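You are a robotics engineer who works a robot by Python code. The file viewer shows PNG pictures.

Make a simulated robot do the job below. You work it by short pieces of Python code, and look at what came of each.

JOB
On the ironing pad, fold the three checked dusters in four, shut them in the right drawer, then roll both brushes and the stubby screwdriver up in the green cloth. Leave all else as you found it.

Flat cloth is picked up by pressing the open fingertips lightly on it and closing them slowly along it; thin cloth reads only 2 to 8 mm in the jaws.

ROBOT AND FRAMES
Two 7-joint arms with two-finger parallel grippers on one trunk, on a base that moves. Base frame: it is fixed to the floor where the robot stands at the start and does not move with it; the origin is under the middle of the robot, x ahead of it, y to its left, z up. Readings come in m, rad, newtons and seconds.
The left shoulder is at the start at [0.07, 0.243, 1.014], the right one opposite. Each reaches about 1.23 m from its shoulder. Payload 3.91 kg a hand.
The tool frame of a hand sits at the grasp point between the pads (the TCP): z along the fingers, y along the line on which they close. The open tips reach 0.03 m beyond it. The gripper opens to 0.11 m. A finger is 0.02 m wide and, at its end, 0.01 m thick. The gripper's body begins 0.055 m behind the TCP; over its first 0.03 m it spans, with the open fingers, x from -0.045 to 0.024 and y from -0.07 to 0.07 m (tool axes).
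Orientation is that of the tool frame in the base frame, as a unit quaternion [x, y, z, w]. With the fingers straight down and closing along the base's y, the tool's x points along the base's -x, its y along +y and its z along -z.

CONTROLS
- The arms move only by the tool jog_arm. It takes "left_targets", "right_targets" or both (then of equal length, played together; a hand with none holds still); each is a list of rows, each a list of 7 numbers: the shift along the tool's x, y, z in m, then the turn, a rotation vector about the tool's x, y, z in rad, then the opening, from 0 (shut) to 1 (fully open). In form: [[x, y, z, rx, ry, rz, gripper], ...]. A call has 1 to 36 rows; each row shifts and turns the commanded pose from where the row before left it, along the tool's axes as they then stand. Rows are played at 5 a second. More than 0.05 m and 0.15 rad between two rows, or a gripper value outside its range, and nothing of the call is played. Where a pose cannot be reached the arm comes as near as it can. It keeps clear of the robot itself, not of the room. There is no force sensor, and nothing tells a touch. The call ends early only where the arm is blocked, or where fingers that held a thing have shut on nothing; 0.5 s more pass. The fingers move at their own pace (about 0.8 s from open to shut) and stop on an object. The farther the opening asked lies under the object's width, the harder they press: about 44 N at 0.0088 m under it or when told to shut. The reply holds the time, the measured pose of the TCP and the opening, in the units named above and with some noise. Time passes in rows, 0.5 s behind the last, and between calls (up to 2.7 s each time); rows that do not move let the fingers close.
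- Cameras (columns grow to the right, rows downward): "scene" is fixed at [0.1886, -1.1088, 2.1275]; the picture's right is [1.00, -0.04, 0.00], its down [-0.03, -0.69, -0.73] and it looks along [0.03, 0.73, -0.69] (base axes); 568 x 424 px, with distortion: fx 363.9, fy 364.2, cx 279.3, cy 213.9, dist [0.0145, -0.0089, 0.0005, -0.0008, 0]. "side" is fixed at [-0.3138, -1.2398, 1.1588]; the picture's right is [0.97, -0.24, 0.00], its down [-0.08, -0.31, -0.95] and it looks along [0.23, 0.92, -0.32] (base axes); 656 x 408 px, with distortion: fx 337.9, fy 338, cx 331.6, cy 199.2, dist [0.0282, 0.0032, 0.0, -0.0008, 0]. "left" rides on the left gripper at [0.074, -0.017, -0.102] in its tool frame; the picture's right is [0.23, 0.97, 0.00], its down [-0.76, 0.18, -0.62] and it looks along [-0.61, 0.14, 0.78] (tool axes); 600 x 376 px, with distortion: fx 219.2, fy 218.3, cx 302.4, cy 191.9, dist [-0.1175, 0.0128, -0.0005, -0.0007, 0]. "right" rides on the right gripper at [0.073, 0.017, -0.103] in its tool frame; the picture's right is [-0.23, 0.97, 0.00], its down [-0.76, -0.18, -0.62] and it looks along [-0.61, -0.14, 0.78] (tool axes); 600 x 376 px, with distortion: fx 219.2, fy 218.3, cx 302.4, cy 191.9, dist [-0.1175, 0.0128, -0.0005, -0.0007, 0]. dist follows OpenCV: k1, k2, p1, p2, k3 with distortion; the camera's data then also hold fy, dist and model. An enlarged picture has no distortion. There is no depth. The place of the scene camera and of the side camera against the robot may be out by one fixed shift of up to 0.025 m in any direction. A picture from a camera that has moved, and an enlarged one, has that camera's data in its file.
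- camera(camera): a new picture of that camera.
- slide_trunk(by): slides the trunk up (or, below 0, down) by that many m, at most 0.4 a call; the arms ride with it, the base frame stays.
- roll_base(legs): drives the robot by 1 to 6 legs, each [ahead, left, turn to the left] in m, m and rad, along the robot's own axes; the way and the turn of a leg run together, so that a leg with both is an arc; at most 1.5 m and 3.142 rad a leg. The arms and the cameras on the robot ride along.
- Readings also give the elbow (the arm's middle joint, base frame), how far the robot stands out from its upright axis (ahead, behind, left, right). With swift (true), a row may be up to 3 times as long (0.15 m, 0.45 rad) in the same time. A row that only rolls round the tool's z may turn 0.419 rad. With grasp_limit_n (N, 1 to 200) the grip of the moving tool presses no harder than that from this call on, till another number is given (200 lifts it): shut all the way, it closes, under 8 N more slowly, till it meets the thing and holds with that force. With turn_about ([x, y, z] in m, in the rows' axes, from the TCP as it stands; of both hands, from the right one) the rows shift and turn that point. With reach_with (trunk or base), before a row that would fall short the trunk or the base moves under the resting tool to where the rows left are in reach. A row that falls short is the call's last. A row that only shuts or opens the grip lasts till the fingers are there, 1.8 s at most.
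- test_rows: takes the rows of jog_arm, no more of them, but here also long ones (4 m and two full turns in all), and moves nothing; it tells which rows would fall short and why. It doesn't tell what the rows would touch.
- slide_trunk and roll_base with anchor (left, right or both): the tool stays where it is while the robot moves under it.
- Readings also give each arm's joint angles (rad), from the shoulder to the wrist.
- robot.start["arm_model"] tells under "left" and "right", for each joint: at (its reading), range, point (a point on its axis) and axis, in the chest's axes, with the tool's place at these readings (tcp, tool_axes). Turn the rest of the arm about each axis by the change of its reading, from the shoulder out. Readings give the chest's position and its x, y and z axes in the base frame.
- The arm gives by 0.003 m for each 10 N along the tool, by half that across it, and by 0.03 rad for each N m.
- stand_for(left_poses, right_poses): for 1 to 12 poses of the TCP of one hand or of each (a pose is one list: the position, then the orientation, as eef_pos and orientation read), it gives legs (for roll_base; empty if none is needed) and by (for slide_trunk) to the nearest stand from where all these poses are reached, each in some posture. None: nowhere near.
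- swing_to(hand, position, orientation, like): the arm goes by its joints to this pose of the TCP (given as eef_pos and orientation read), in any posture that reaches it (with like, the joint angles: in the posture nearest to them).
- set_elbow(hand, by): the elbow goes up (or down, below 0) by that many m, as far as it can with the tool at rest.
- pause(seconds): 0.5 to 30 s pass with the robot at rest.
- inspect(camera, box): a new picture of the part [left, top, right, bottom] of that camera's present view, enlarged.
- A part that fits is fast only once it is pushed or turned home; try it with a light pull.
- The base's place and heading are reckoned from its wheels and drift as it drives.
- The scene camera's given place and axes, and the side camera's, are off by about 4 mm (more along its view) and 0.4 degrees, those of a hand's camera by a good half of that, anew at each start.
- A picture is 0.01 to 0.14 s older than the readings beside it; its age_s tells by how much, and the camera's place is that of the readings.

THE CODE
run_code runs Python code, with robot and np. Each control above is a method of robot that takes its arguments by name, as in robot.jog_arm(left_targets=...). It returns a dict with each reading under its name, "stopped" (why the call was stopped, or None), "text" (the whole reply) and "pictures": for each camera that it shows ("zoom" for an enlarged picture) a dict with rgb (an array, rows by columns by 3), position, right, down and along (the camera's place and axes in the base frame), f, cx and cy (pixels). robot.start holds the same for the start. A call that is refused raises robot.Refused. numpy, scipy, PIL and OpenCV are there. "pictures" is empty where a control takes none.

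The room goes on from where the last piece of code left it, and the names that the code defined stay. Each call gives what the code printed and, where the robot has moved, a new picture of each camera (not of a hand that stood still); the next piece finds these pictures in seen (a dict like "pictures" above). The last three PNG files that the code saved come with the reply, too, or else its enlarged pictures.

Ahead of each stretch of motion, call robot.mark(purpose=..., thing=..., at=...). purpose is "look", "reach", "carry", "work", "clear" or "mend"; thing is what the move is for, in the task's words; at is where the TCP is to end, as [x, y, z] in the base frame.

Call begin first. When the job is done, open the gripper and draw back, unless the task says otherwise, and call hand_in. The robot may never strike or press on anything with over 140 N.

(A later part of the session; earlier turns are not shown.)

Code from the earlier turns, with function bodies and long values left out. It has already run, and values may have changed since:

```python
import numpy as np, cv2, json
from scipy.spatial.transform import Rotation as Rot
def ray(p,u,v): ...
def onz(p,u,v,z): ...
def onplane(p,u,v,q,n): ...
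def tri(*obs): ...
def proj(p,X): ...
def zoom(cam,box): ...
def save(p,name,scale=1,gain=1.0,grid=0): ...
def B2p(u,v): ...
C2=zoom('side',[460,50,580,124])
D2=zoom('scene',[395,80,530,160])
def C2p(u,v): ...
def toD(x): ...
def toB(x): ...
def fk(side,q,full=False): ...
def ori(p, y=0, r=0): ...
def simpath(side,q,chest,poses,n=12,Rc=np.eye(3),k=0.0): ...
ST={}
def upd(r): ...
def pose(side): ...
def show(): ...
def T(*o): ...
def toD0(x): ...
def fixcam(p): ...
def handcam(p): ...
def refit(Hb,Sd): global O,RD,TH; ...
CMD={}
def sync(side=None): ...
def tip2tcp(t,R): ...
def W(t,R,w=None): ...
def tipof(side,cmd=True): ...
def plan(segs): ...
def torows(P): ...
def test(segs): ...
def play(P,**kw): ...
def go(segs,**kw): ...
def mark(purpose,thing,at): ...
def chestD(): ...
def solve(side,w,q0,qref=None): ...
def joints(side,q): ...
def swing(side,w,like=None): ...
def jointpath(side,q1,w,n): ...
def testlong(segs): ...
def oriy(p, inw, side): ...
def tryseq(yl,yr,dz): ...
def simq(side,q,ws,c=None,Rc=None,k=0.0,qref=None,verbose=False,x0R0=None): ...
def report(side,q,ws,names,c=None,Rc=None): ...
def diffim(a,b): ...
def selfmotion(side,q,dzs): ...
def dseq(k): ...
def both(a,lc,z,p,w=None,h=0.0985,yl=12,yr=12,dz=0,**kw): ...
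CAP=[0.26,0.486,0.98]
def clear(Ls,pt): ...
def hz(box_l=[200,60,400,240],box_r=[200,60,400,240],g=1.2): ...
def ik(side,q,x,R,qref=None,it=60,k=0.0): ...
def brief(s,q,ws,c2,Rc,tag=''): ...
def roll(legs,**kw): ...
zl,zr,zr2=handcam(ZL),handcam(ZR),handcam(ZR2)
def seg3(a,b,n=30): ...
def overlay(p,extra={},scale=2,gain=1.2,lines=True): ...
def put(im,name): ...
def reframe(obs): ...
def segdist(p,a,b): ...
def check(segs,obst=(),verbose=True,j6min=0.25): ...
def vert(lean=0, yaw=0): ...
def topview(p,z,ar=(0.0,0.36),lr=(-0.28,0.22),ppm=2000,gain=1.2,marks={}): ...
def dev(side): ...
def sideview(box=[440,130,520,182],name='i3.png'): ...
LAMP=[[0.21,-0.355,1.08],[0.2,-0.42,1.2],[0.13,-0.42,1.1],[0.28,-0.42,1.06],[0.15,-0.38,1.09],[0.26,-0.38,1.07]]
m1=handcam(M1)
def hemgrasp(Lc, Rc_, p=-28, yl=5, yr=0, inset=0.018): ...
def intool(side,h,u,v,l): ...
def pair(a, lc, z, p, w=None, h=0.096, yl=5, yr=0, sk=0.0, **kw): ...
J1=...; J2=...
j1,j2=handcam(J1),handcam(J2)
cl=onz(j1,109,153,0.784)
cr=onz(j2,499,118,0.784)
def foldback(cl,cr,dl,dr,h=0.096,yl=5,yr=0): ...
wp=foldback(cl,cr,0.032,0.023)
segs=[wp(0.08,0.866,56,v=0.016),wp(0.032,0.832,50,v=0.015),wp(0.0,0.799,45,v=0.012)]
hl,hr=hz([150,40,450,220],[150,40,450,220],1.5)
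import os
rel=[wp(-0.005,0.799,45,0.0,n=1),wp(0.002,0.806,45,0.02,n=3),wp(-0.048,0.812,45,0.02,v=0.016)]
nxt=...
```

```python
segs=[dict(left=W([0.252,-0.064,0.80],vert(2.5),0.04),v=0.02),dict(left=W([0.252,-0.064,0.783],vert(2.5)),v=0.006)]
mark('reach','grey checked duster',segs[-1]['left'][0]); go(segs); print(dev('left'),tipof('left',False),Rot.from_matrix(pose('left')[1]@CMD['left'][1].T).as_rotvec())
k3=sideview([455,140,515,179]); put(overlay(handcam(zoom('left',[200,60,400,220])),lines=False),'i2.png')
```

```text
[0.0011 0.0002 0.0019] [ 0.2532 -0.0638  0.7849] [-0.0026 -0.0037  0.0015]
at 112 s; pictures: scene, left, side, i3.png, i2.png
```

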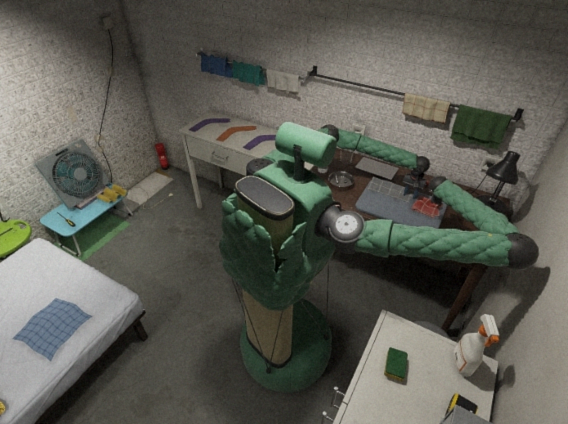

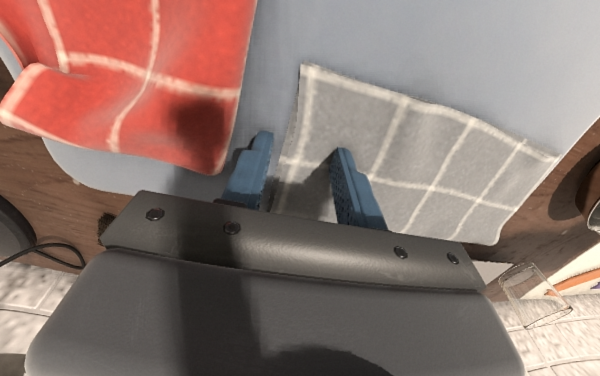

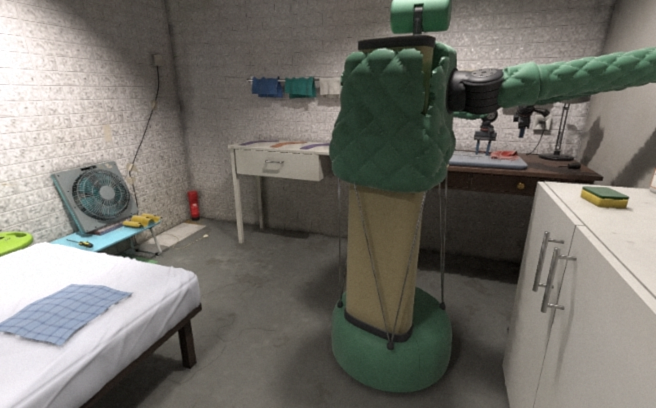

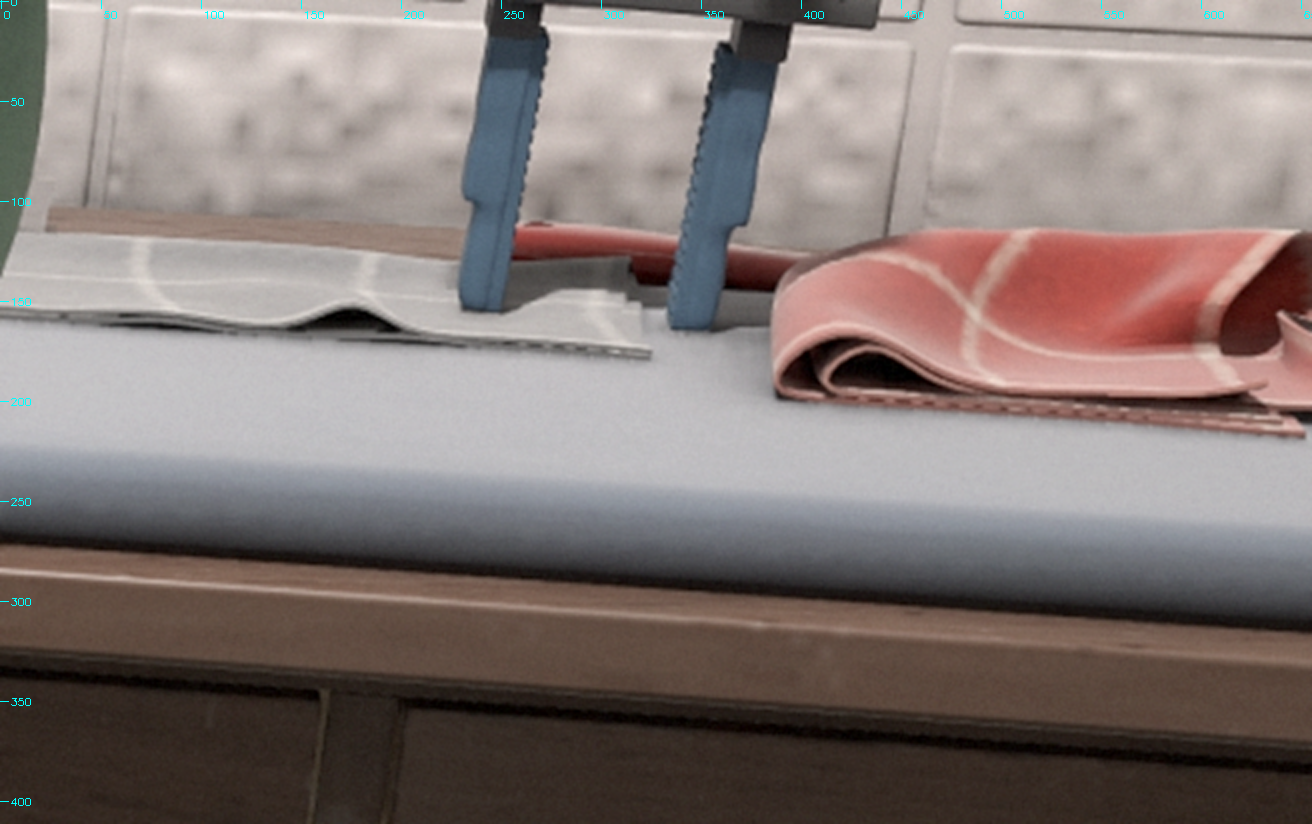

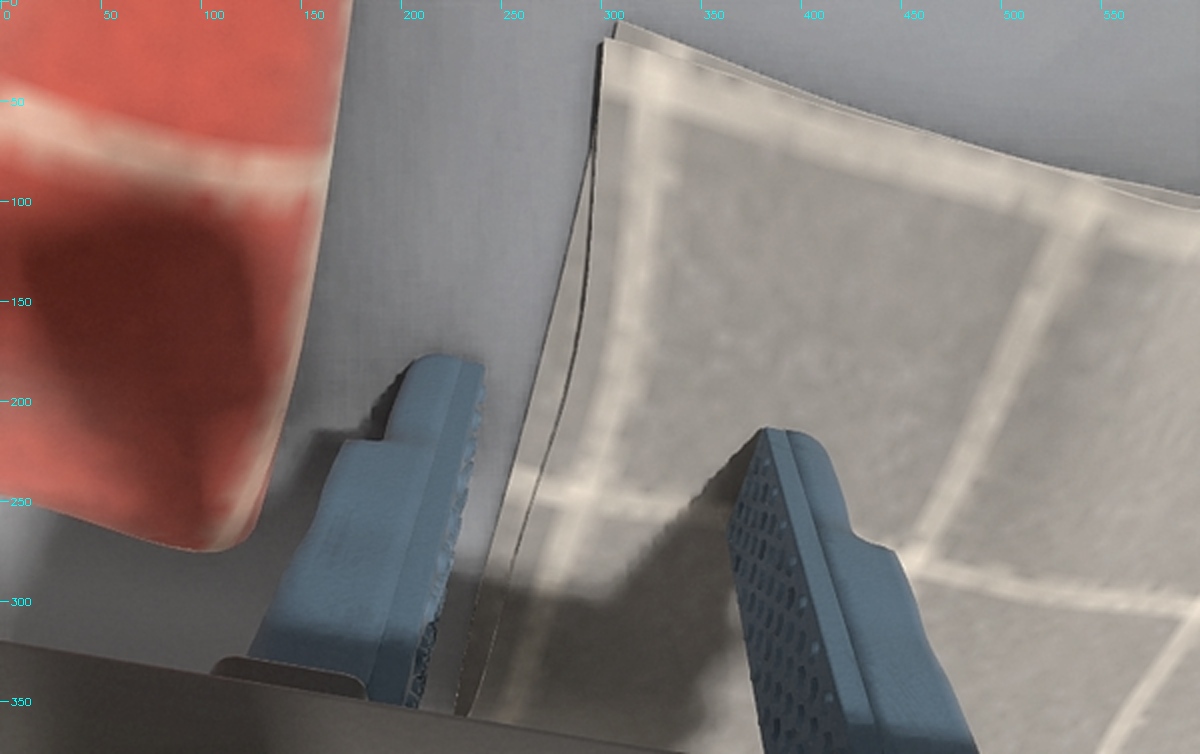

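```python
segs=[dict(left=W([0.252,-0.064,0.7822],vert(2.0),0.04),n=1),dict(left=W([0.252,-0.047,0.7825],vert(3.5),0.006),n=10),dict(left=W([0.252,-0.047,0.7835],vert(3.5),0.0),n=2)]
mark('reach','grey checked duster',segs[-1]['left'][0]); go(segs); print(dev('left'),tipof('left',False),ST['left_grip_width'])
k3=sideview([455,140,515,179]); put(overlay(handcam(zoom('left',[200,60,400,220])),lines=False),'i2.png')
```

```text
left off [ 0.0011 -0.0013  0.0021] [-0.002   0.0004 -0.0002]
[ 0.0011 -0.0013  0.0021] [ 0.2531 -0.0483  0.7856] 0.006
at 115 s; pictures: scene, left, side, i3.png, i2.png
```

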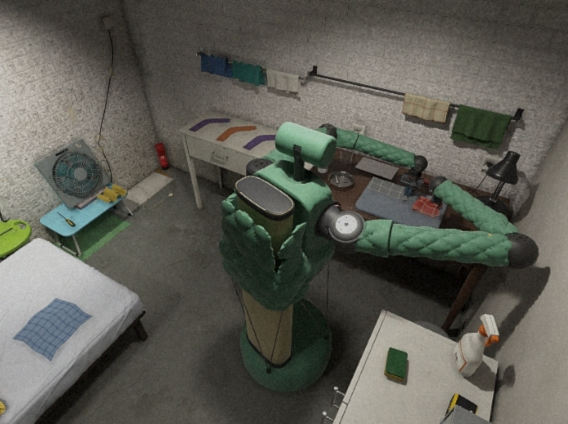

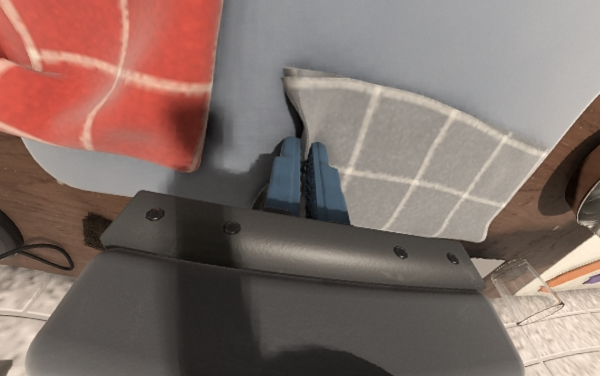

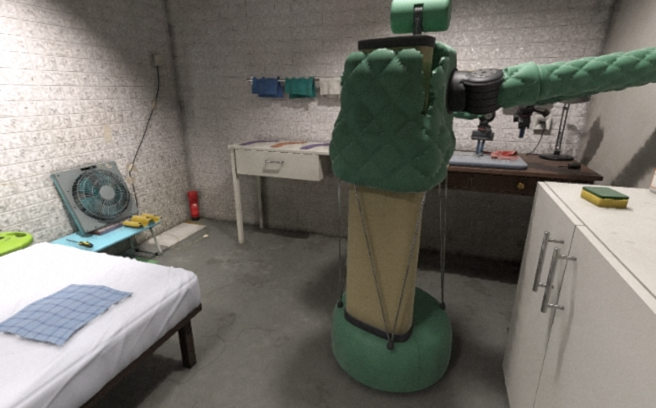

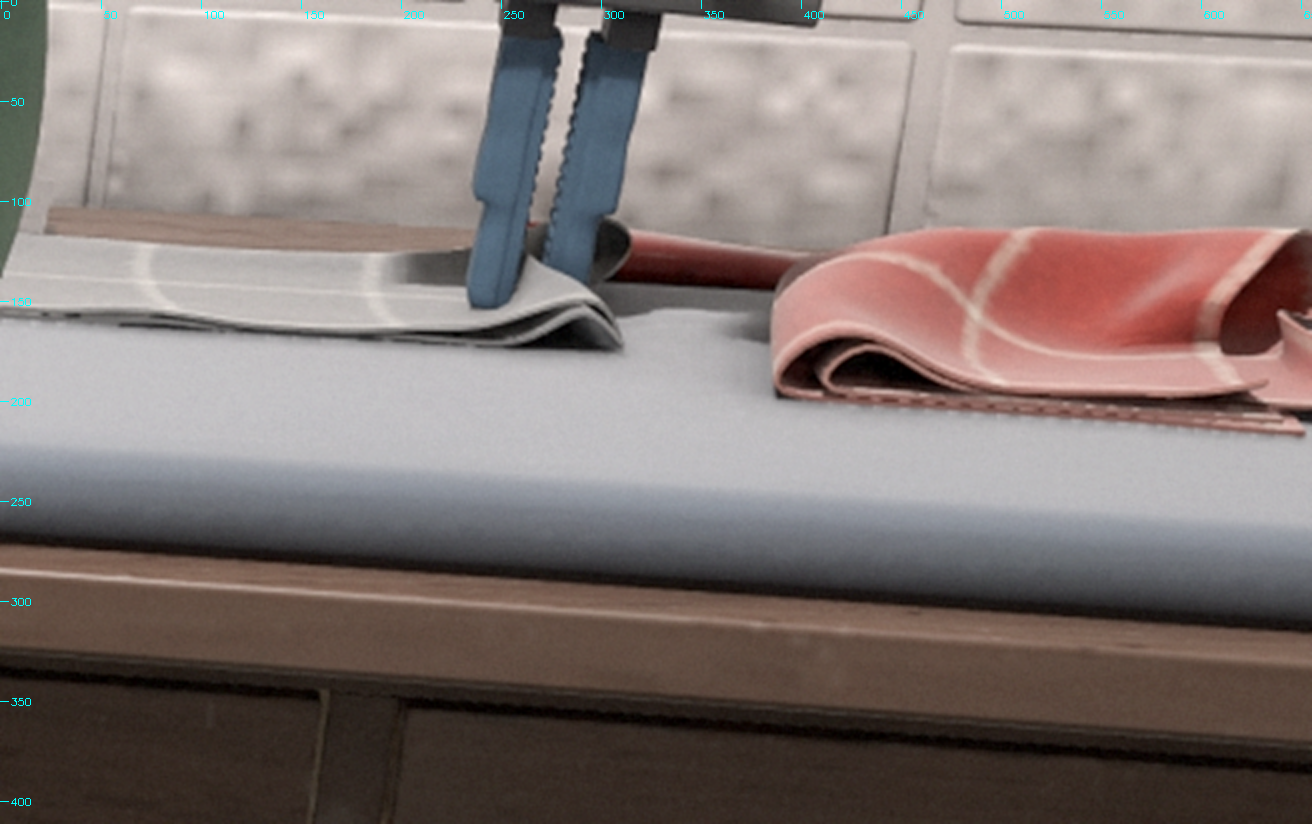

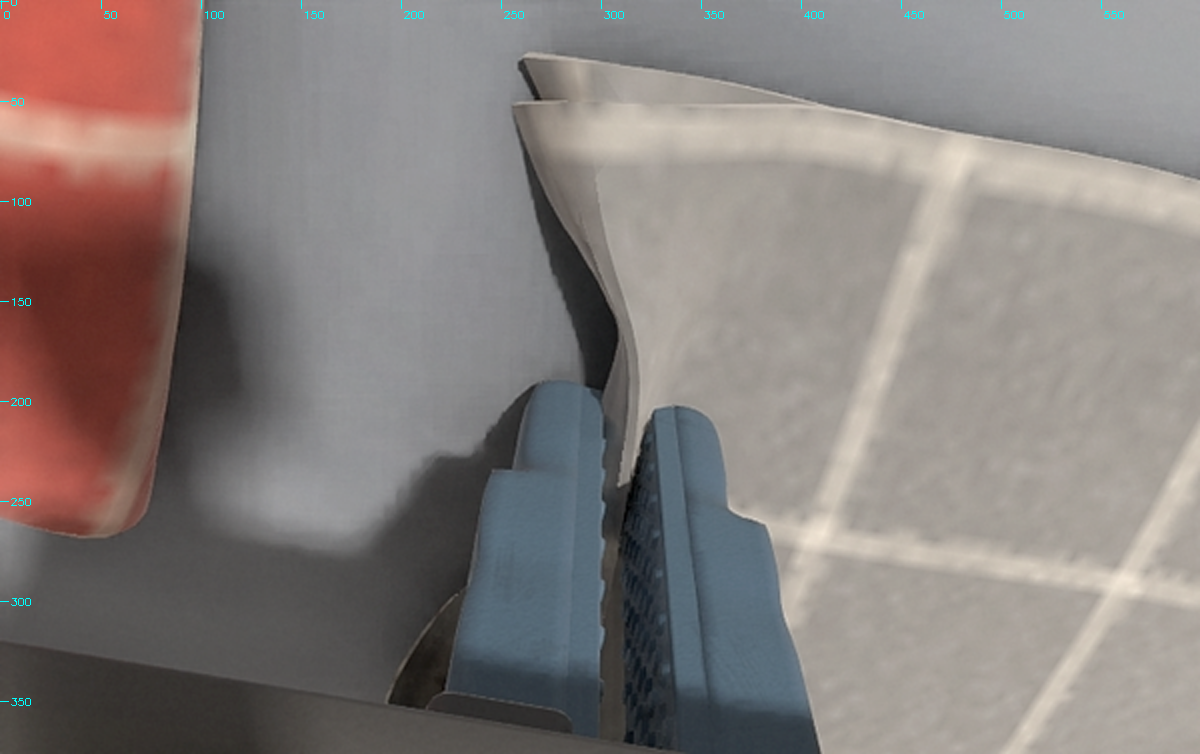

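```python
zl,zr=zl,zr
print('bowl rim',tri((zl,329,95),(zr,307,200)))
BOWL=[[0.203+0.075*np.cos(t),0.333+0.075*np.sin(t),0.80] for t in (-2.2,-1.57,-0.9)]
fo=[dict(left=W([0.252,l,z],vert(le),0.0),v=0.016) for l,z,le in((-0.036,0.82,0),(-0.005,0.85,-6),(0.04,0.866,-17),(0.085,0.852,-28),(0.117,0.825,-36),(0.134,0.803,-40))]
re_=[dict(left=W([0.252,0.125,0.811],vert(-40),0.03),n=4),dict(left=W([0.25,0.168,0.818],vert(-38),0.03),v=0.012),dict(left=W([0.235,0.17,0.87],vert(-20),0.04),v=0.025)]
check(fo+re_,[CAP,[0.26,0.486,0.9]]+BOWL)
if check(fo,[CAP,[0.26,0.486,0.9]]+BOWL):
    mark('work','grey checked duster',fo[-1]['left'][0]); go(fo); show()
    put(overlay(fixcam(zoom('scene',[340,165,420,225])),lines=False),'i1.png'); put(overlay(handcam(zoom('left',[170,20,450,220])),lines=False),'i2.png')
```

```text
bowl rim (array([0.1911, 0.2539, 0.8014]), [0.0185, 0.0185])
l rows 30 lim j6 0.54 min|j6| 0.86 err 0.000 elb minz 1.02 minl 0.43 end [ 1.45  0.77 -1.51  1.88  1.56 -1.23  1.34] [0.09 0.73 1.09] clear [0.028, 0.068, 0.072, 0.034, 0.03]
l rows 19 lim j6 0.54 min|j6| 0.86 err 0.000 elb minz 1.02 minl 0.43 end [ 1.25  0.8  -1.45  1.82  1.58 -0.86  1.17] [0.07 0.74 1.02] clear [0.03, 0.068, 0.072, 0.034, 0.039]
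l tcp [0.2525 0.1534 0.8247] z [-0.   -0.64 -0.77] x [-1.  0.  0.] w 0.0056 elb [0.07 0.75 1.01] q [ 1.25  0.8  -1.45  1.82  1.56 -0.85  1.18]
r tcp [ 0.1129 -0.2178  0.9522] z [ 0.64 -0.08 -0.76] x [-0.05 -1.    0.06] w 0.05 elb [-0.4  -0.5   1.22] q [ 1.96  1.13 -2.1   2.17  0.95 -0.94 -0.52]
t 119.4 chest [-0.5181  0.2752  1.1376] head -14.948805169784052
at 119 s; pictures: scene, left, side, i1.png, i2.png
```

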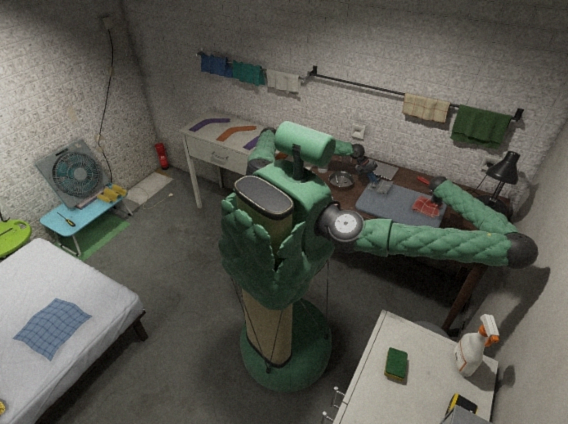

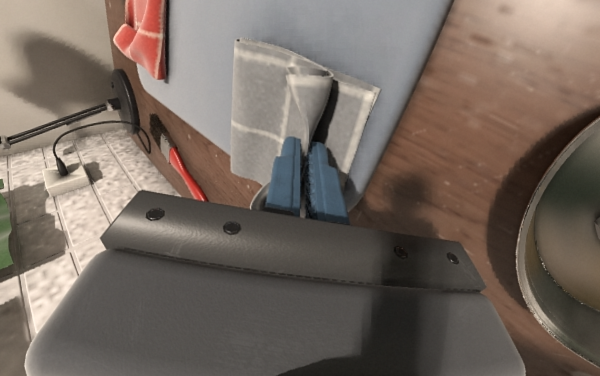

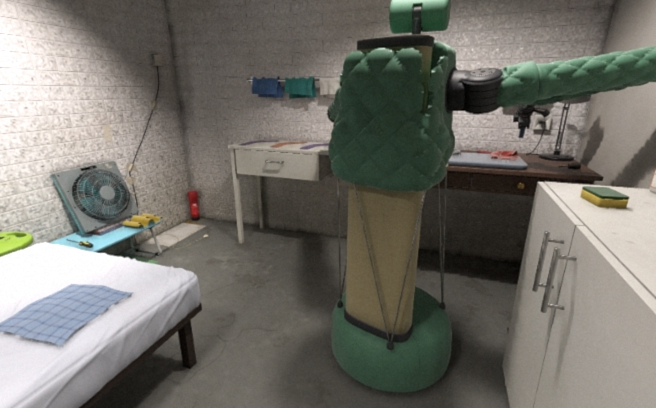

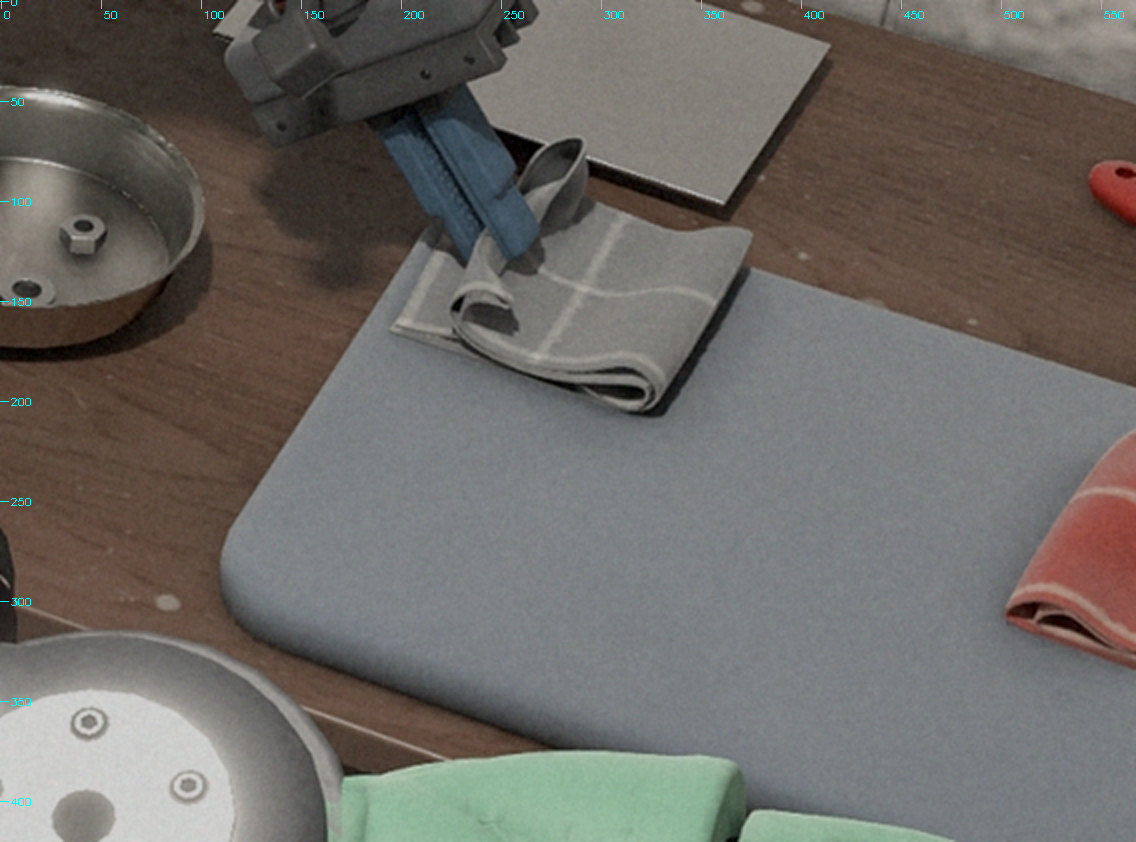

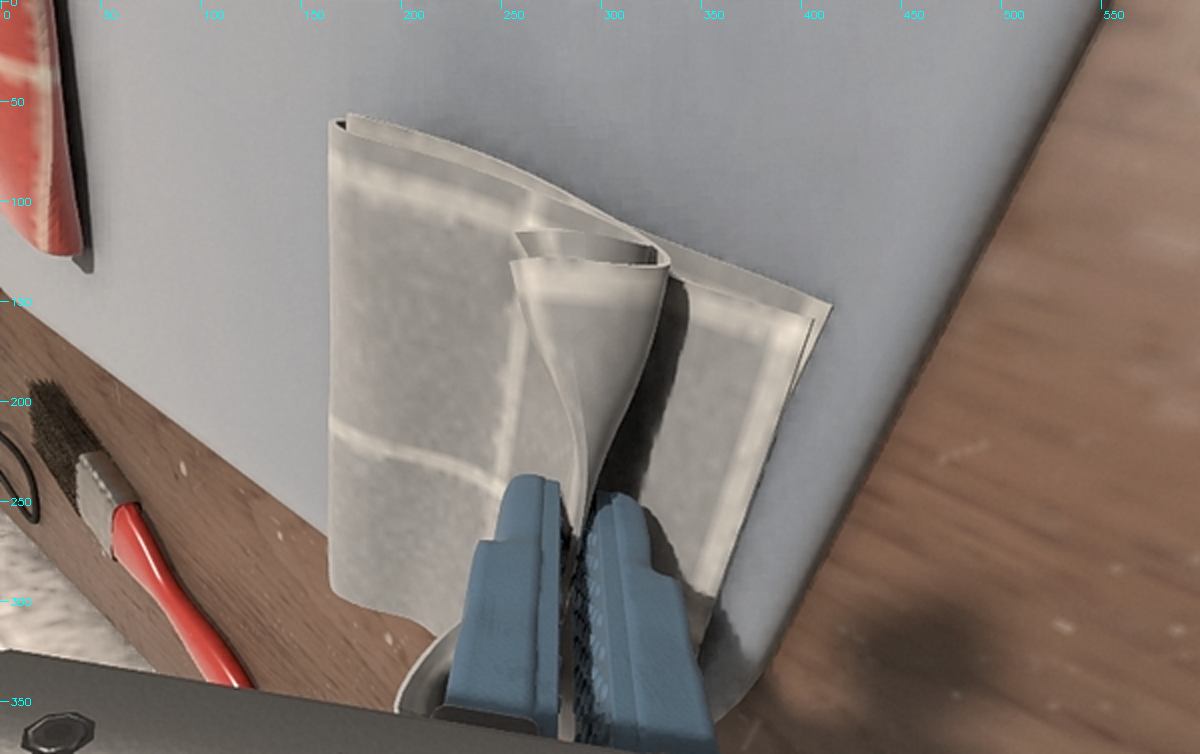

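```python
h=handcam(zoom('left',[170,20,450,220])); s_=fixcam(zoom('scene',[340,165,420,225]))
print('bottom corner',onz(h,415,152,0.784),tri((h,415,152),(s_,194,166)))
print('apex',tri((h,334,130),(s_,225,156)),'tip',tri((h,255,130),(s_,256,152)))
print('stripe1',tri((h,265,93),(s_,268,181)),'fold',tri((h,164,62),(s_,327,196)))
```

```text
bottom corner [0.1963 0.1621 0.784 ] (array([0.1938, 0.1674, 0.7905]), [0.0032, 0.0032])
apex (array([0.1942, 0.1463, 0.8093]), [0.0016, 0.0016]) tip (array([0.2005, 0.1241, 0.8185]), [0.0018, 0.0018])
stripe1 (array([0.1931, 0.1083, 0.7994]), [0.0012, 0.0012]) fold (array([0.1937, 0.0597, 0.8051]), [0.0026, 0.0026])
at 119 s; pictures: 173_zoom.png, 174_zoom.png
```

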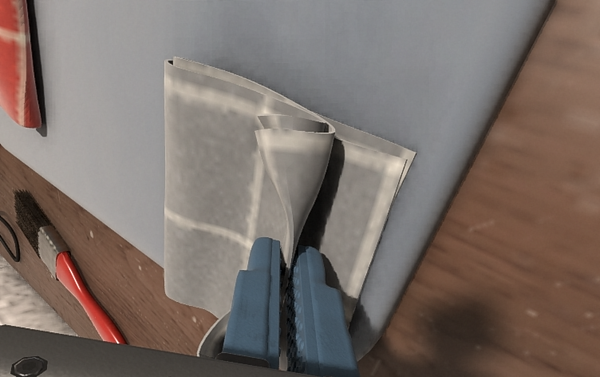

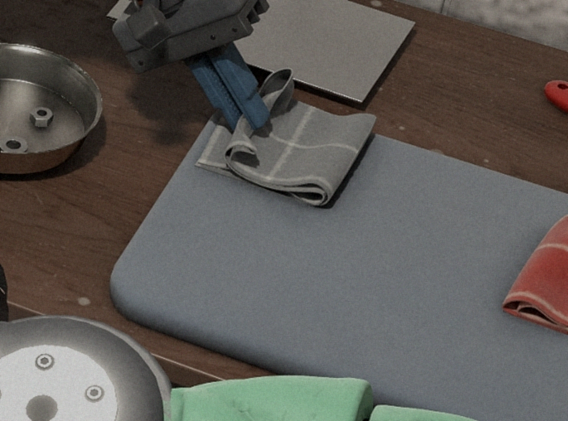

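```python
re_=[dict(left=W([0.252,0.129,0.802],vert(-40),0.0),n=1),dict(left=W([0.252,0.119,0.811],vert(-40),0.032),n=4),dict(left=W([0.25,0.166,0.82],vert(-38),0.032),v=0.012),dict(left=W([0.24,0.165,0.875],vert(-18),0.045),v=0.025)]
if check(re_,[CAP,[0.26,0.486,0.9]]+BOWL):
    mark('clear','grey checked duster',re_[-1]['left'][0]); go(re_); show()
    put(overlay(fixcam(zoom('scene',[340,165,420,225])),lines=False),'i1.png'); put(overlay(handcam(zoom('left',[150,0,450,220])),lines=False),'i2.png')
```

```text
l rows 12 lim j4 0.65 min|j6| 0.85 err 0.000 elb minz 1.01 minl 0.72 end [ 1.47  0.75 -1.53  1.85  1.56 -1.26  1.35] [0.1  0.72 1.1 ] clear [0.029, 0.067, 0.074, 0.036, 0.033]
left off [ 0.0004 -0.0021 -0.0017] [ 0.0032 -0.0028  0.0036]
l tcp [0.2404 0.1722 0.9018] z [ 0.   -0.31 -0.95] x [-1. -0. -0.] w 0.0451 elb [0.1  0.72 1.1 ] q [ 1.48  0.75 -1.54  1.86  1.55 -1.25  1.36]
r tcp [ 0.1128 -0.2179  0.9522] z [ 0.64 -0.08 -0.76] x [-0.05 -1.    0.06] w 0.05 elb [-0.4  -0.5   1.22] q [ 1.96  1.13 -2.1   2.17  0.95 -0.94 -0.52]
t 122.8 chest [-0.5179  0.2749  1.1372] head -14.948805169784052
at 123 s; pictures: scene, left, side, i1.png, i2.png
```

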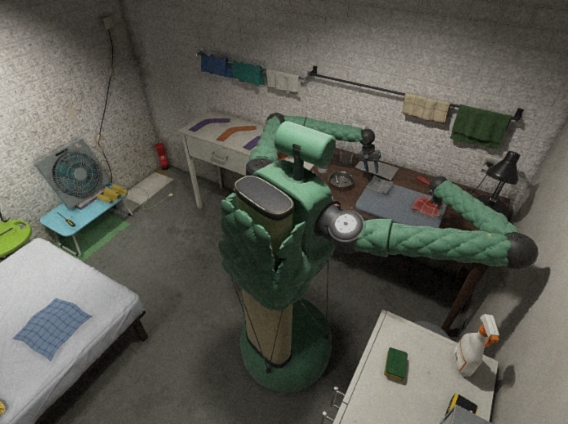

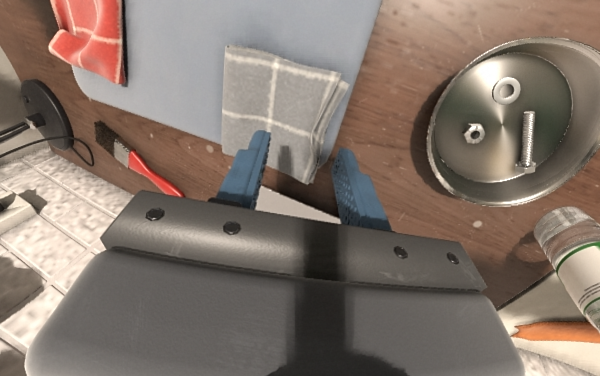

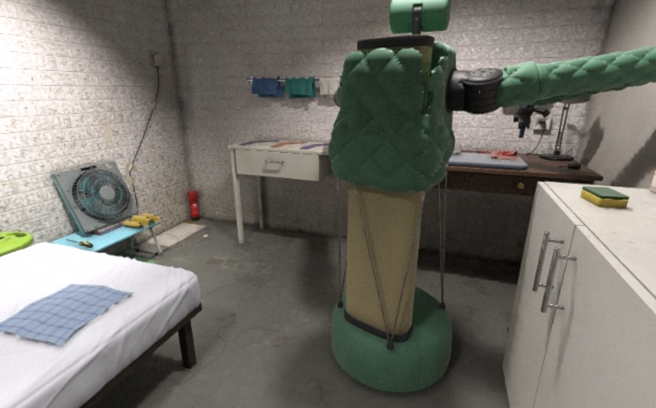

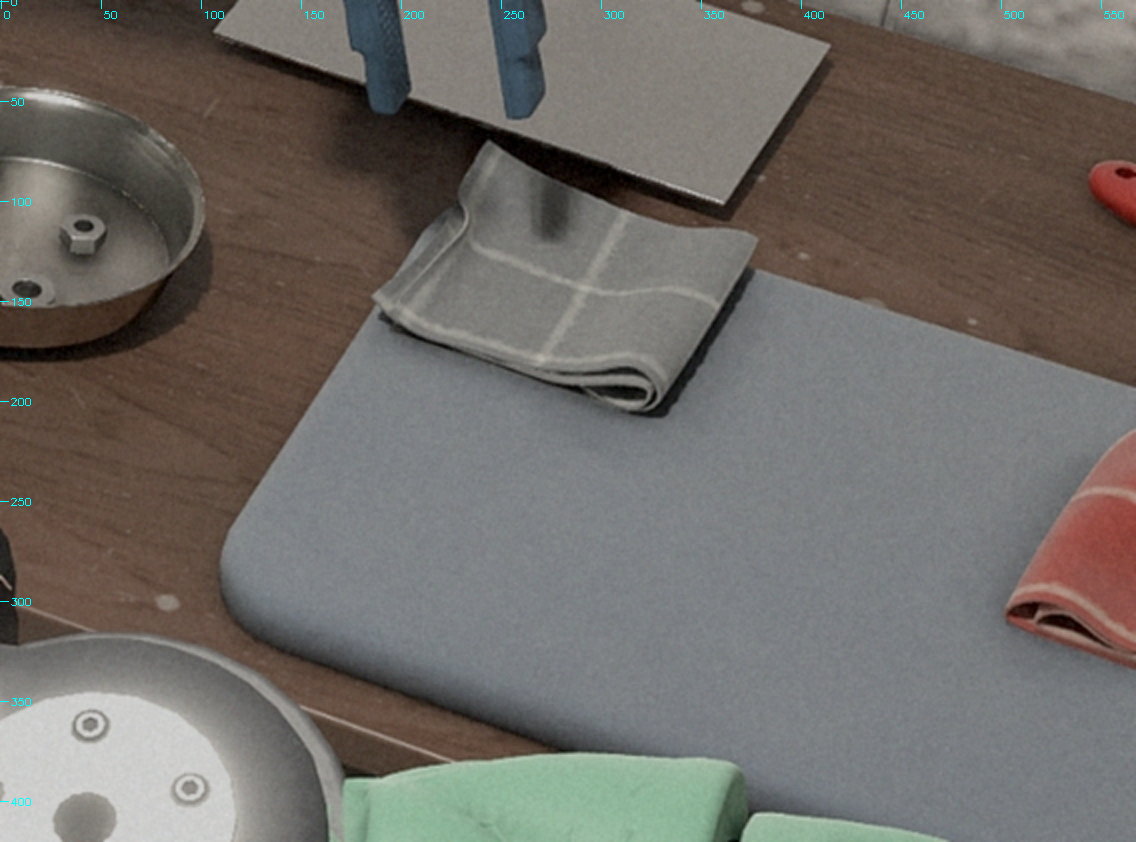

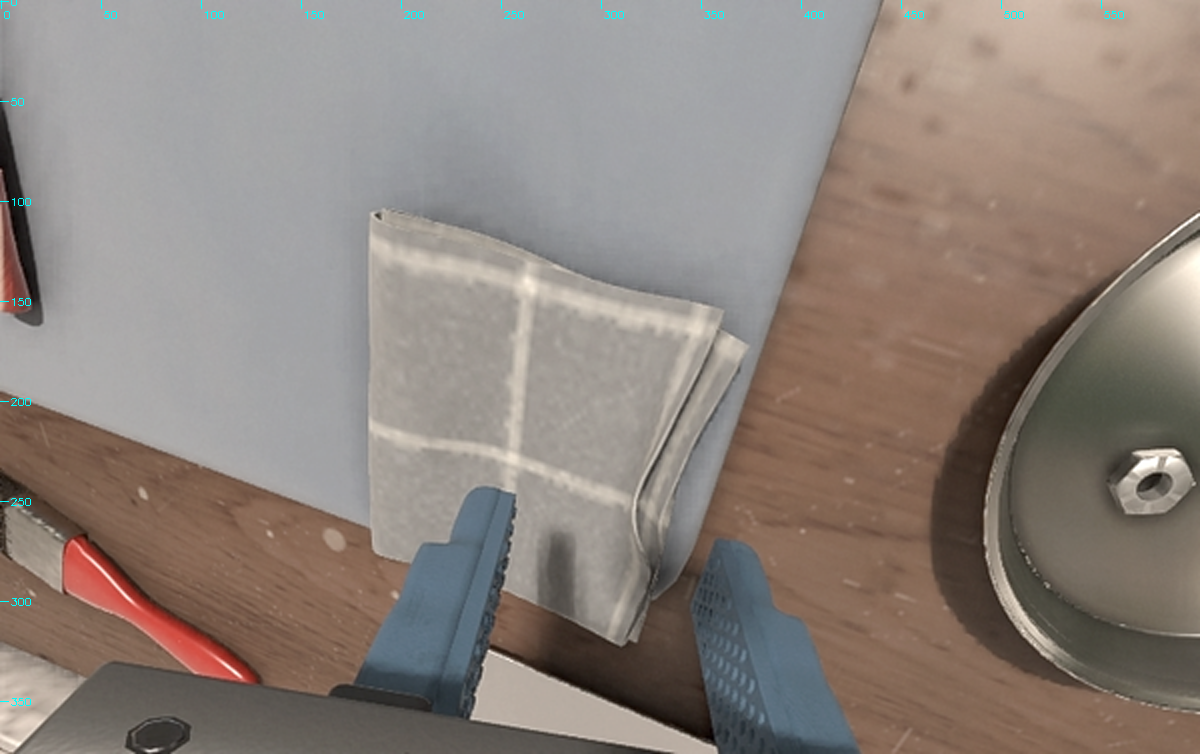

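```python
d2=fixcam(D2)
BL=onplane(d2,28,179,[0.485,0,0],[1,0,0]); BR=np.array([0.488,-0.0984,1.145]); print(BL)
wp=hemgrasp(BL,BR,yl=5,yr=0)
segs=[dict(left=W([0.30,0.15,1.0],ori(40,-8,55),0.05),right=W([0.25,-0.14,1.02],oriy(15,-3,'right'),0.05),v=0.04),wp(-0.075,0.0,0.05,v=0.04)]
if check(segs,LAMP+[CAP]) and 'every row' in robot.test_rows(**torows(plan(segs)))['text']:
    mark('reach','beige checked duster',segs[-1]['left'][0]); go(segs); show(); hl,hr=hz([180,20,420,240],[180,20,420,240])
```

```text
[0.485  0.1364 1.1414]
l rows 21 lim j3 0.29 min|j6| 1.27 err 0.000 elb minz 1.11 minl 0.55 end [ 1.96  0.41 -2.27  1.79 -0.25 -1.65  0.57] [0.11 0.55 1.31] clear [0.413, 0.493, 0.483, 0.476, 0.441, 0.436, 0.097]
r rows 21 lim j4 0.34 min|j6| 0.88 err 0.000 elb minz 1.10 minl -0.50 end [ 1.49  0.68 -1.63  1.69 -0.8  -0.93  0.56] [-0.18 -0.39  1.1 ] clear [0.128, 0.214, 0.133, 0.221, 0.105, 0.177, 0.499]
right off [ 0.0031 -0.0005 -0.0012] [ 0.0033 -0.0003  0.0021]
l tcp [0.385  0.1207 1.1254] z [ 0.88 -0.09  0.47] x [0.07 1.   0.04] w 0.0512 elb [0.12 0.57 1.28] q [ 1.91  0.45 -2.19  1.8  -0.31 -1.64  0.5 ]
r tcp [ 0.3896 -0.0809  1.1297] z [0.88 0.   0.47] x [ 0. -1. -0.] w 0.05 elb [-0.18 -0.39  1.1 ] q [ 1.48  0.69 -1.61  1.69 -0.81 -0.93  0.56]
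t 128.2 chest [-0.5155  0.2748  1.136 ] head -14.948805169784052
at 128 s; pictures: scene, right, left, side, hz.png
```

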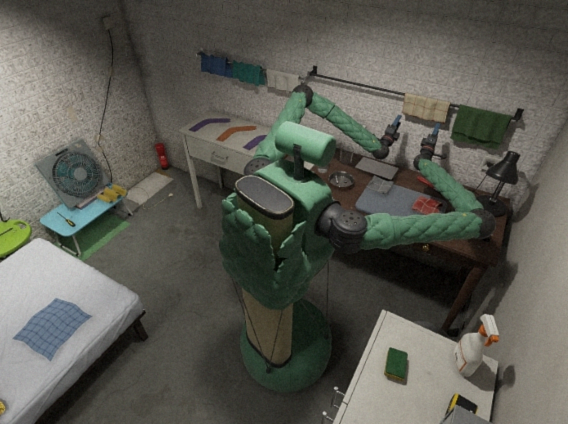

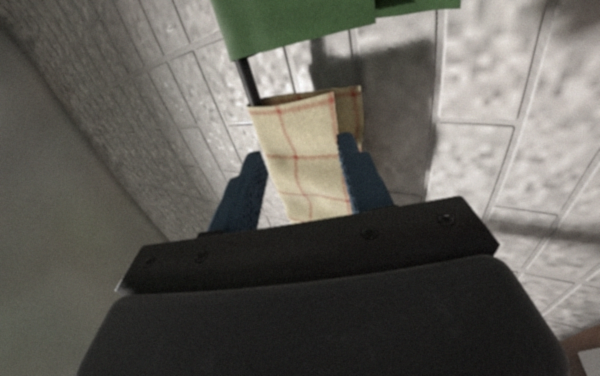

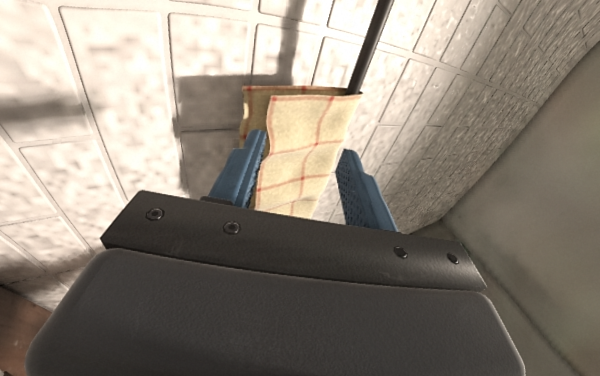

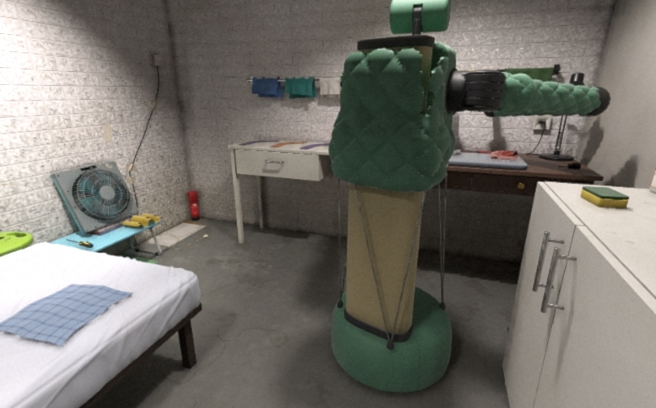

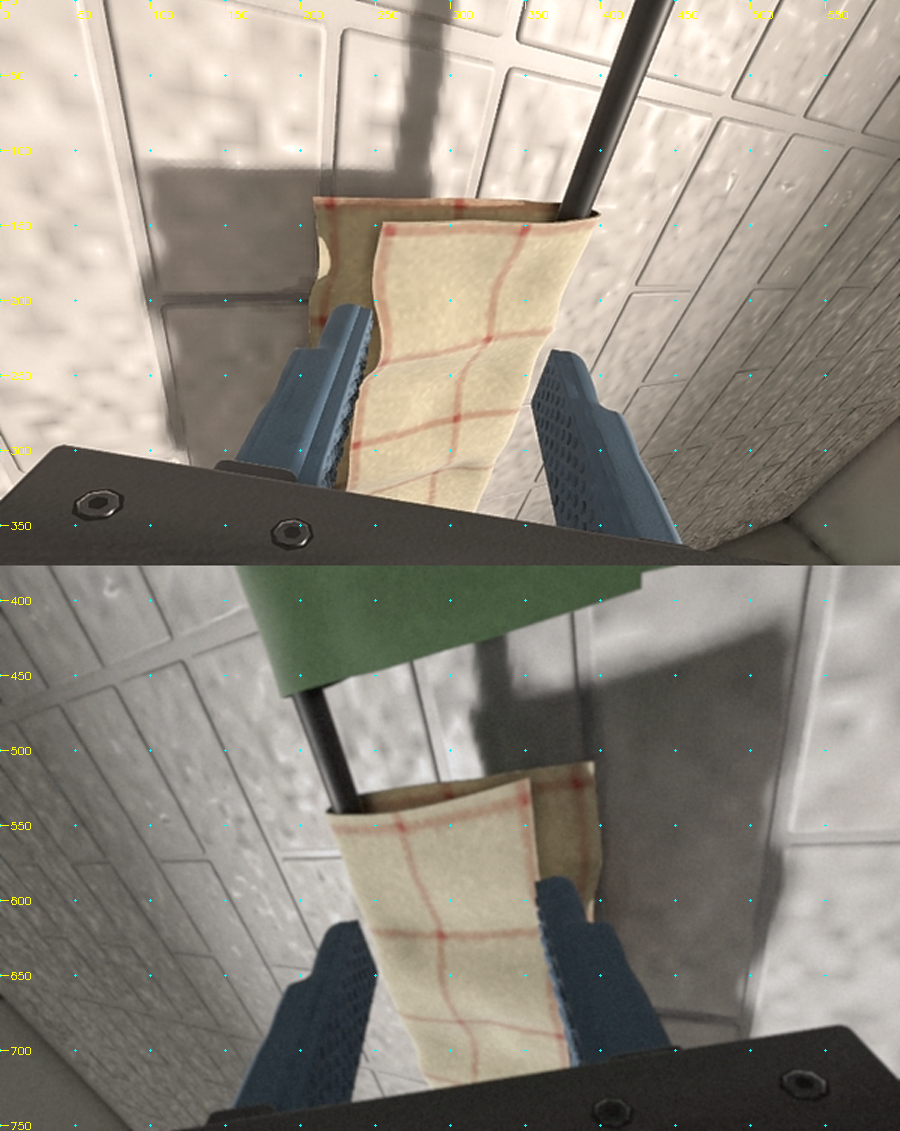

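```python
c2=fixcam(C2)
print('L',tri((hl,255,148),(d2,28,179)),tri((hl,255,148),(m1,183,341)))
print('R',tri((hr,352,519-376),(d2,210,220)),tri((hr,352,519-376),(c2,193,623-412)))
print('cross2',tri((hl,304,279),(hr,312,682-376)),'cross3',tri((hl,288,316),(hr,294,623-376)),tri((hr,294,623-376),(d2,166,162)))
print('backL',tri((hl,209,131),(m1,169,327)),'backR',tri((hr,395,508-376),(d2,208,228)))
```

```text
L (array([0.483 , 0.135 , 1.1416]), [0.0014, 0.0014]) (array([0.4606, 0.1421, 1.1323]), [0.0011, 0.0011])
R (array([ 0.4892, -0.0987,  1.145 ]), [0.004, 0.004]) (array([ 0.4861, -0.1028,  1.1436]), [0.001, 0.001])
cross2 (array([0.4856, 0.0245, 1.2009]), [0.0001, 0.0001]) cross3 (array([ 0.4919, -0.0311,  1.2033]), [0.0025, 0.0025]) (array([ 0.4917, -0.0261,  1.2056]), [0.004, 0.004])
backL (array([0.484 , 0.1407, 1.1151]), [0.0007, 0.0007]) backR (array([ 0.505 , -0.0981,  1.1258]), [0.0034, 0.0034])
at 128 s; pictures: none, as the robot has not moved
```

```python
BL=np.array([0.482,0.135,1.1416]); BR=np.array([0.485,-0.101,1.144]); wp=hemgrasp(BL,BR)
segs=[wp(-0.035,0.009,0.05,v=0.022),wp(0.0,0.014,v=0.012),wp(0.010,0.030,v=0.007)]
if check(segs,LAMP):
    mark('reach','beige checked duster',segs[-1]['left'][0]); go(segs); show(); hl,hr=hz()
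```

```text
l rows 8 lim j3 0.38 min|j6| 1.47 err 0.000 elb minz 1.28 minl 0.56 end [ 1.91  0.43 -2.18  1.61 -0.29 -1.47  0.54] [0.12 0.56 1.28] clear [0.421, 0.496, 0.498, 0.481, 0.454, 0.442]
r rows 8 lim j4 0.87 min|j6| 0.82 err 0.000 elb minz 1.10 minl -0.38 end [ 1.52  0.57 -1.6   1.47 -0.81 -0.82  0.62] [-0.13 -0.35  1.11] clear [0.128, 0.202, 0.141, 0.221, 0.118, 0.176]
l tcp [0.4657 0.1194 1.1557] z [ 0.88 -0.08  0.46] x [0.07 1.   0.04] w 0.05 elb [0.12 0.56 1.28] q [ 1.91  0.43 -2.17  1.61 -0.3  -1.48  0.53]
r tcp [ 0.4702 -0.0835  1.1586] z [0.88 0.   0.47] x [ 0. -1. -0.] w 0.05 elb [-0.13 -0.35  1.11] q [ 1.51  0.57 -1.58  1.47 -0.82 -0.82  0.62]
t 131.1 chest [-0.5148  0.275   1.1366] head -14.948805169784052
at 131 s; pictures: scene, right, left, side, hz.png
```

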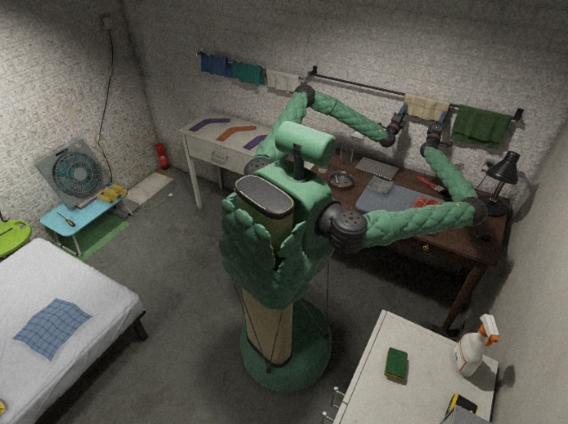

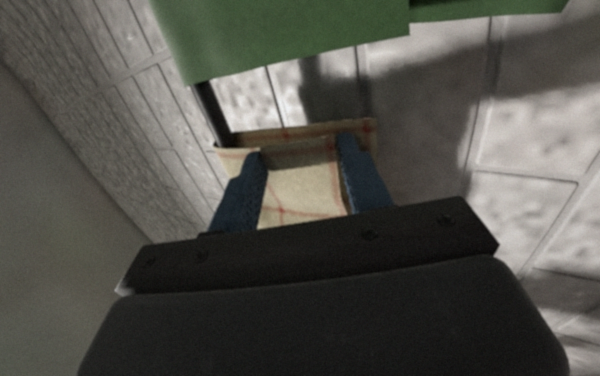

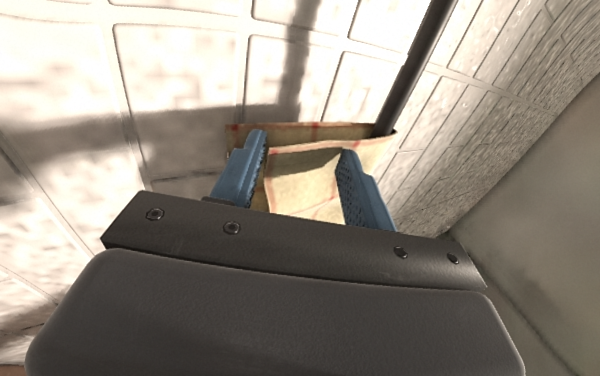

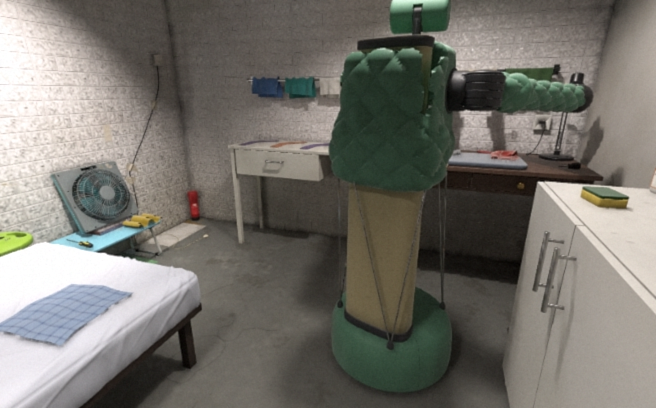

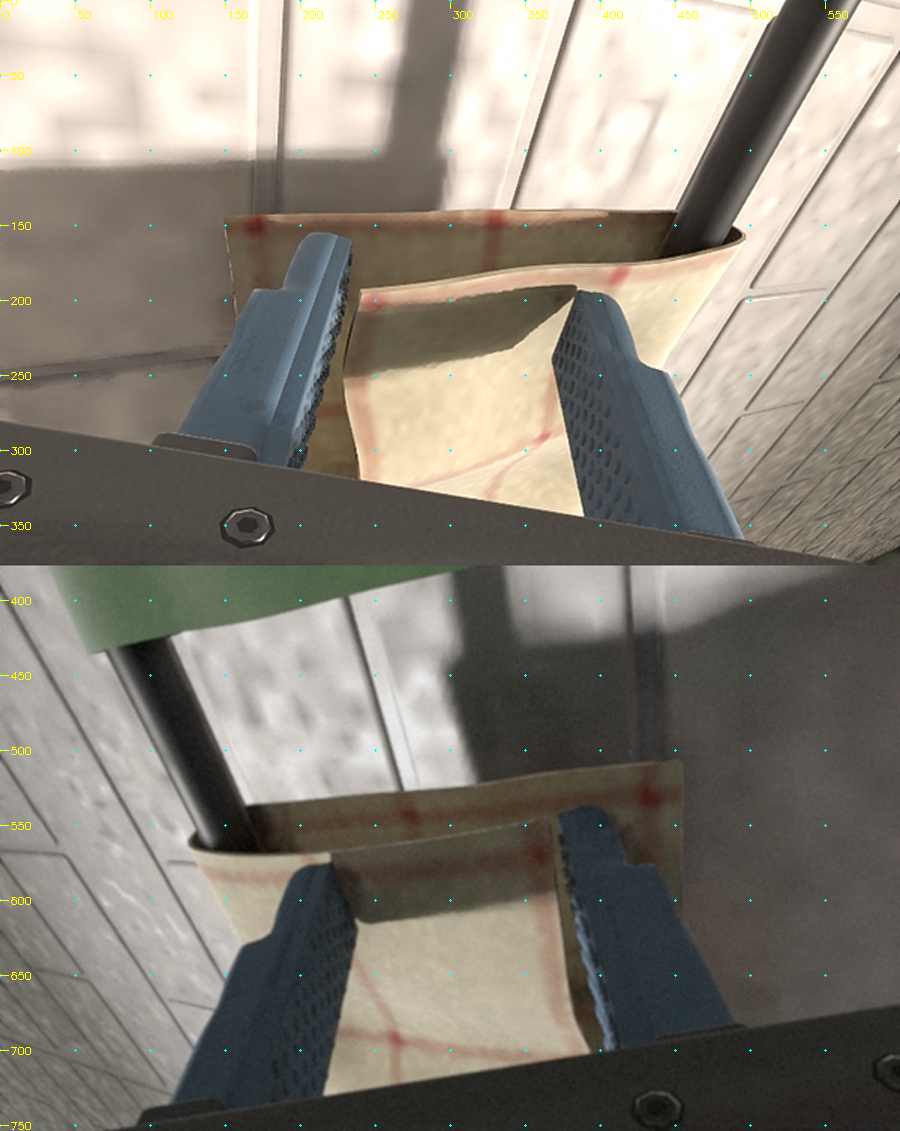

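```python
g=wp(0.013,0.027,0.0,n=5); g['left']=wp(0.013,0.025,0.0)['left']; g2_=dict(g); g2_['n']=1
mark('reach','beige checked duster',g['left'][0]); go([g,g2_]); show(); hl,hr=hz()
```

```text
l tcp [0.469  0.1187 1.1511] z [ 0.88 -0.08  0.47] x [0.07 1.   0.04] w 0.0019 elb [0.12 0.56 1.28] q [ 1.9   0.43 -2.18  1.6  -0.3  -1.48  0.55]
r tcp [ 0.4731 -0.0831  1.1557] z [0.88 0.   0.47] x [ 0. -1. -0.] w 0.0019 elb [-0.13 -0.35  1.11] q [ 1.52  0.57 -1.6   1.46 -0.83 -0.83  0.64]
t 132.6 chest [-0.5145  0.275   1.1368] head -14.948805169784052
at 133 s; pictures: scene, right, left, side, hz.png
```

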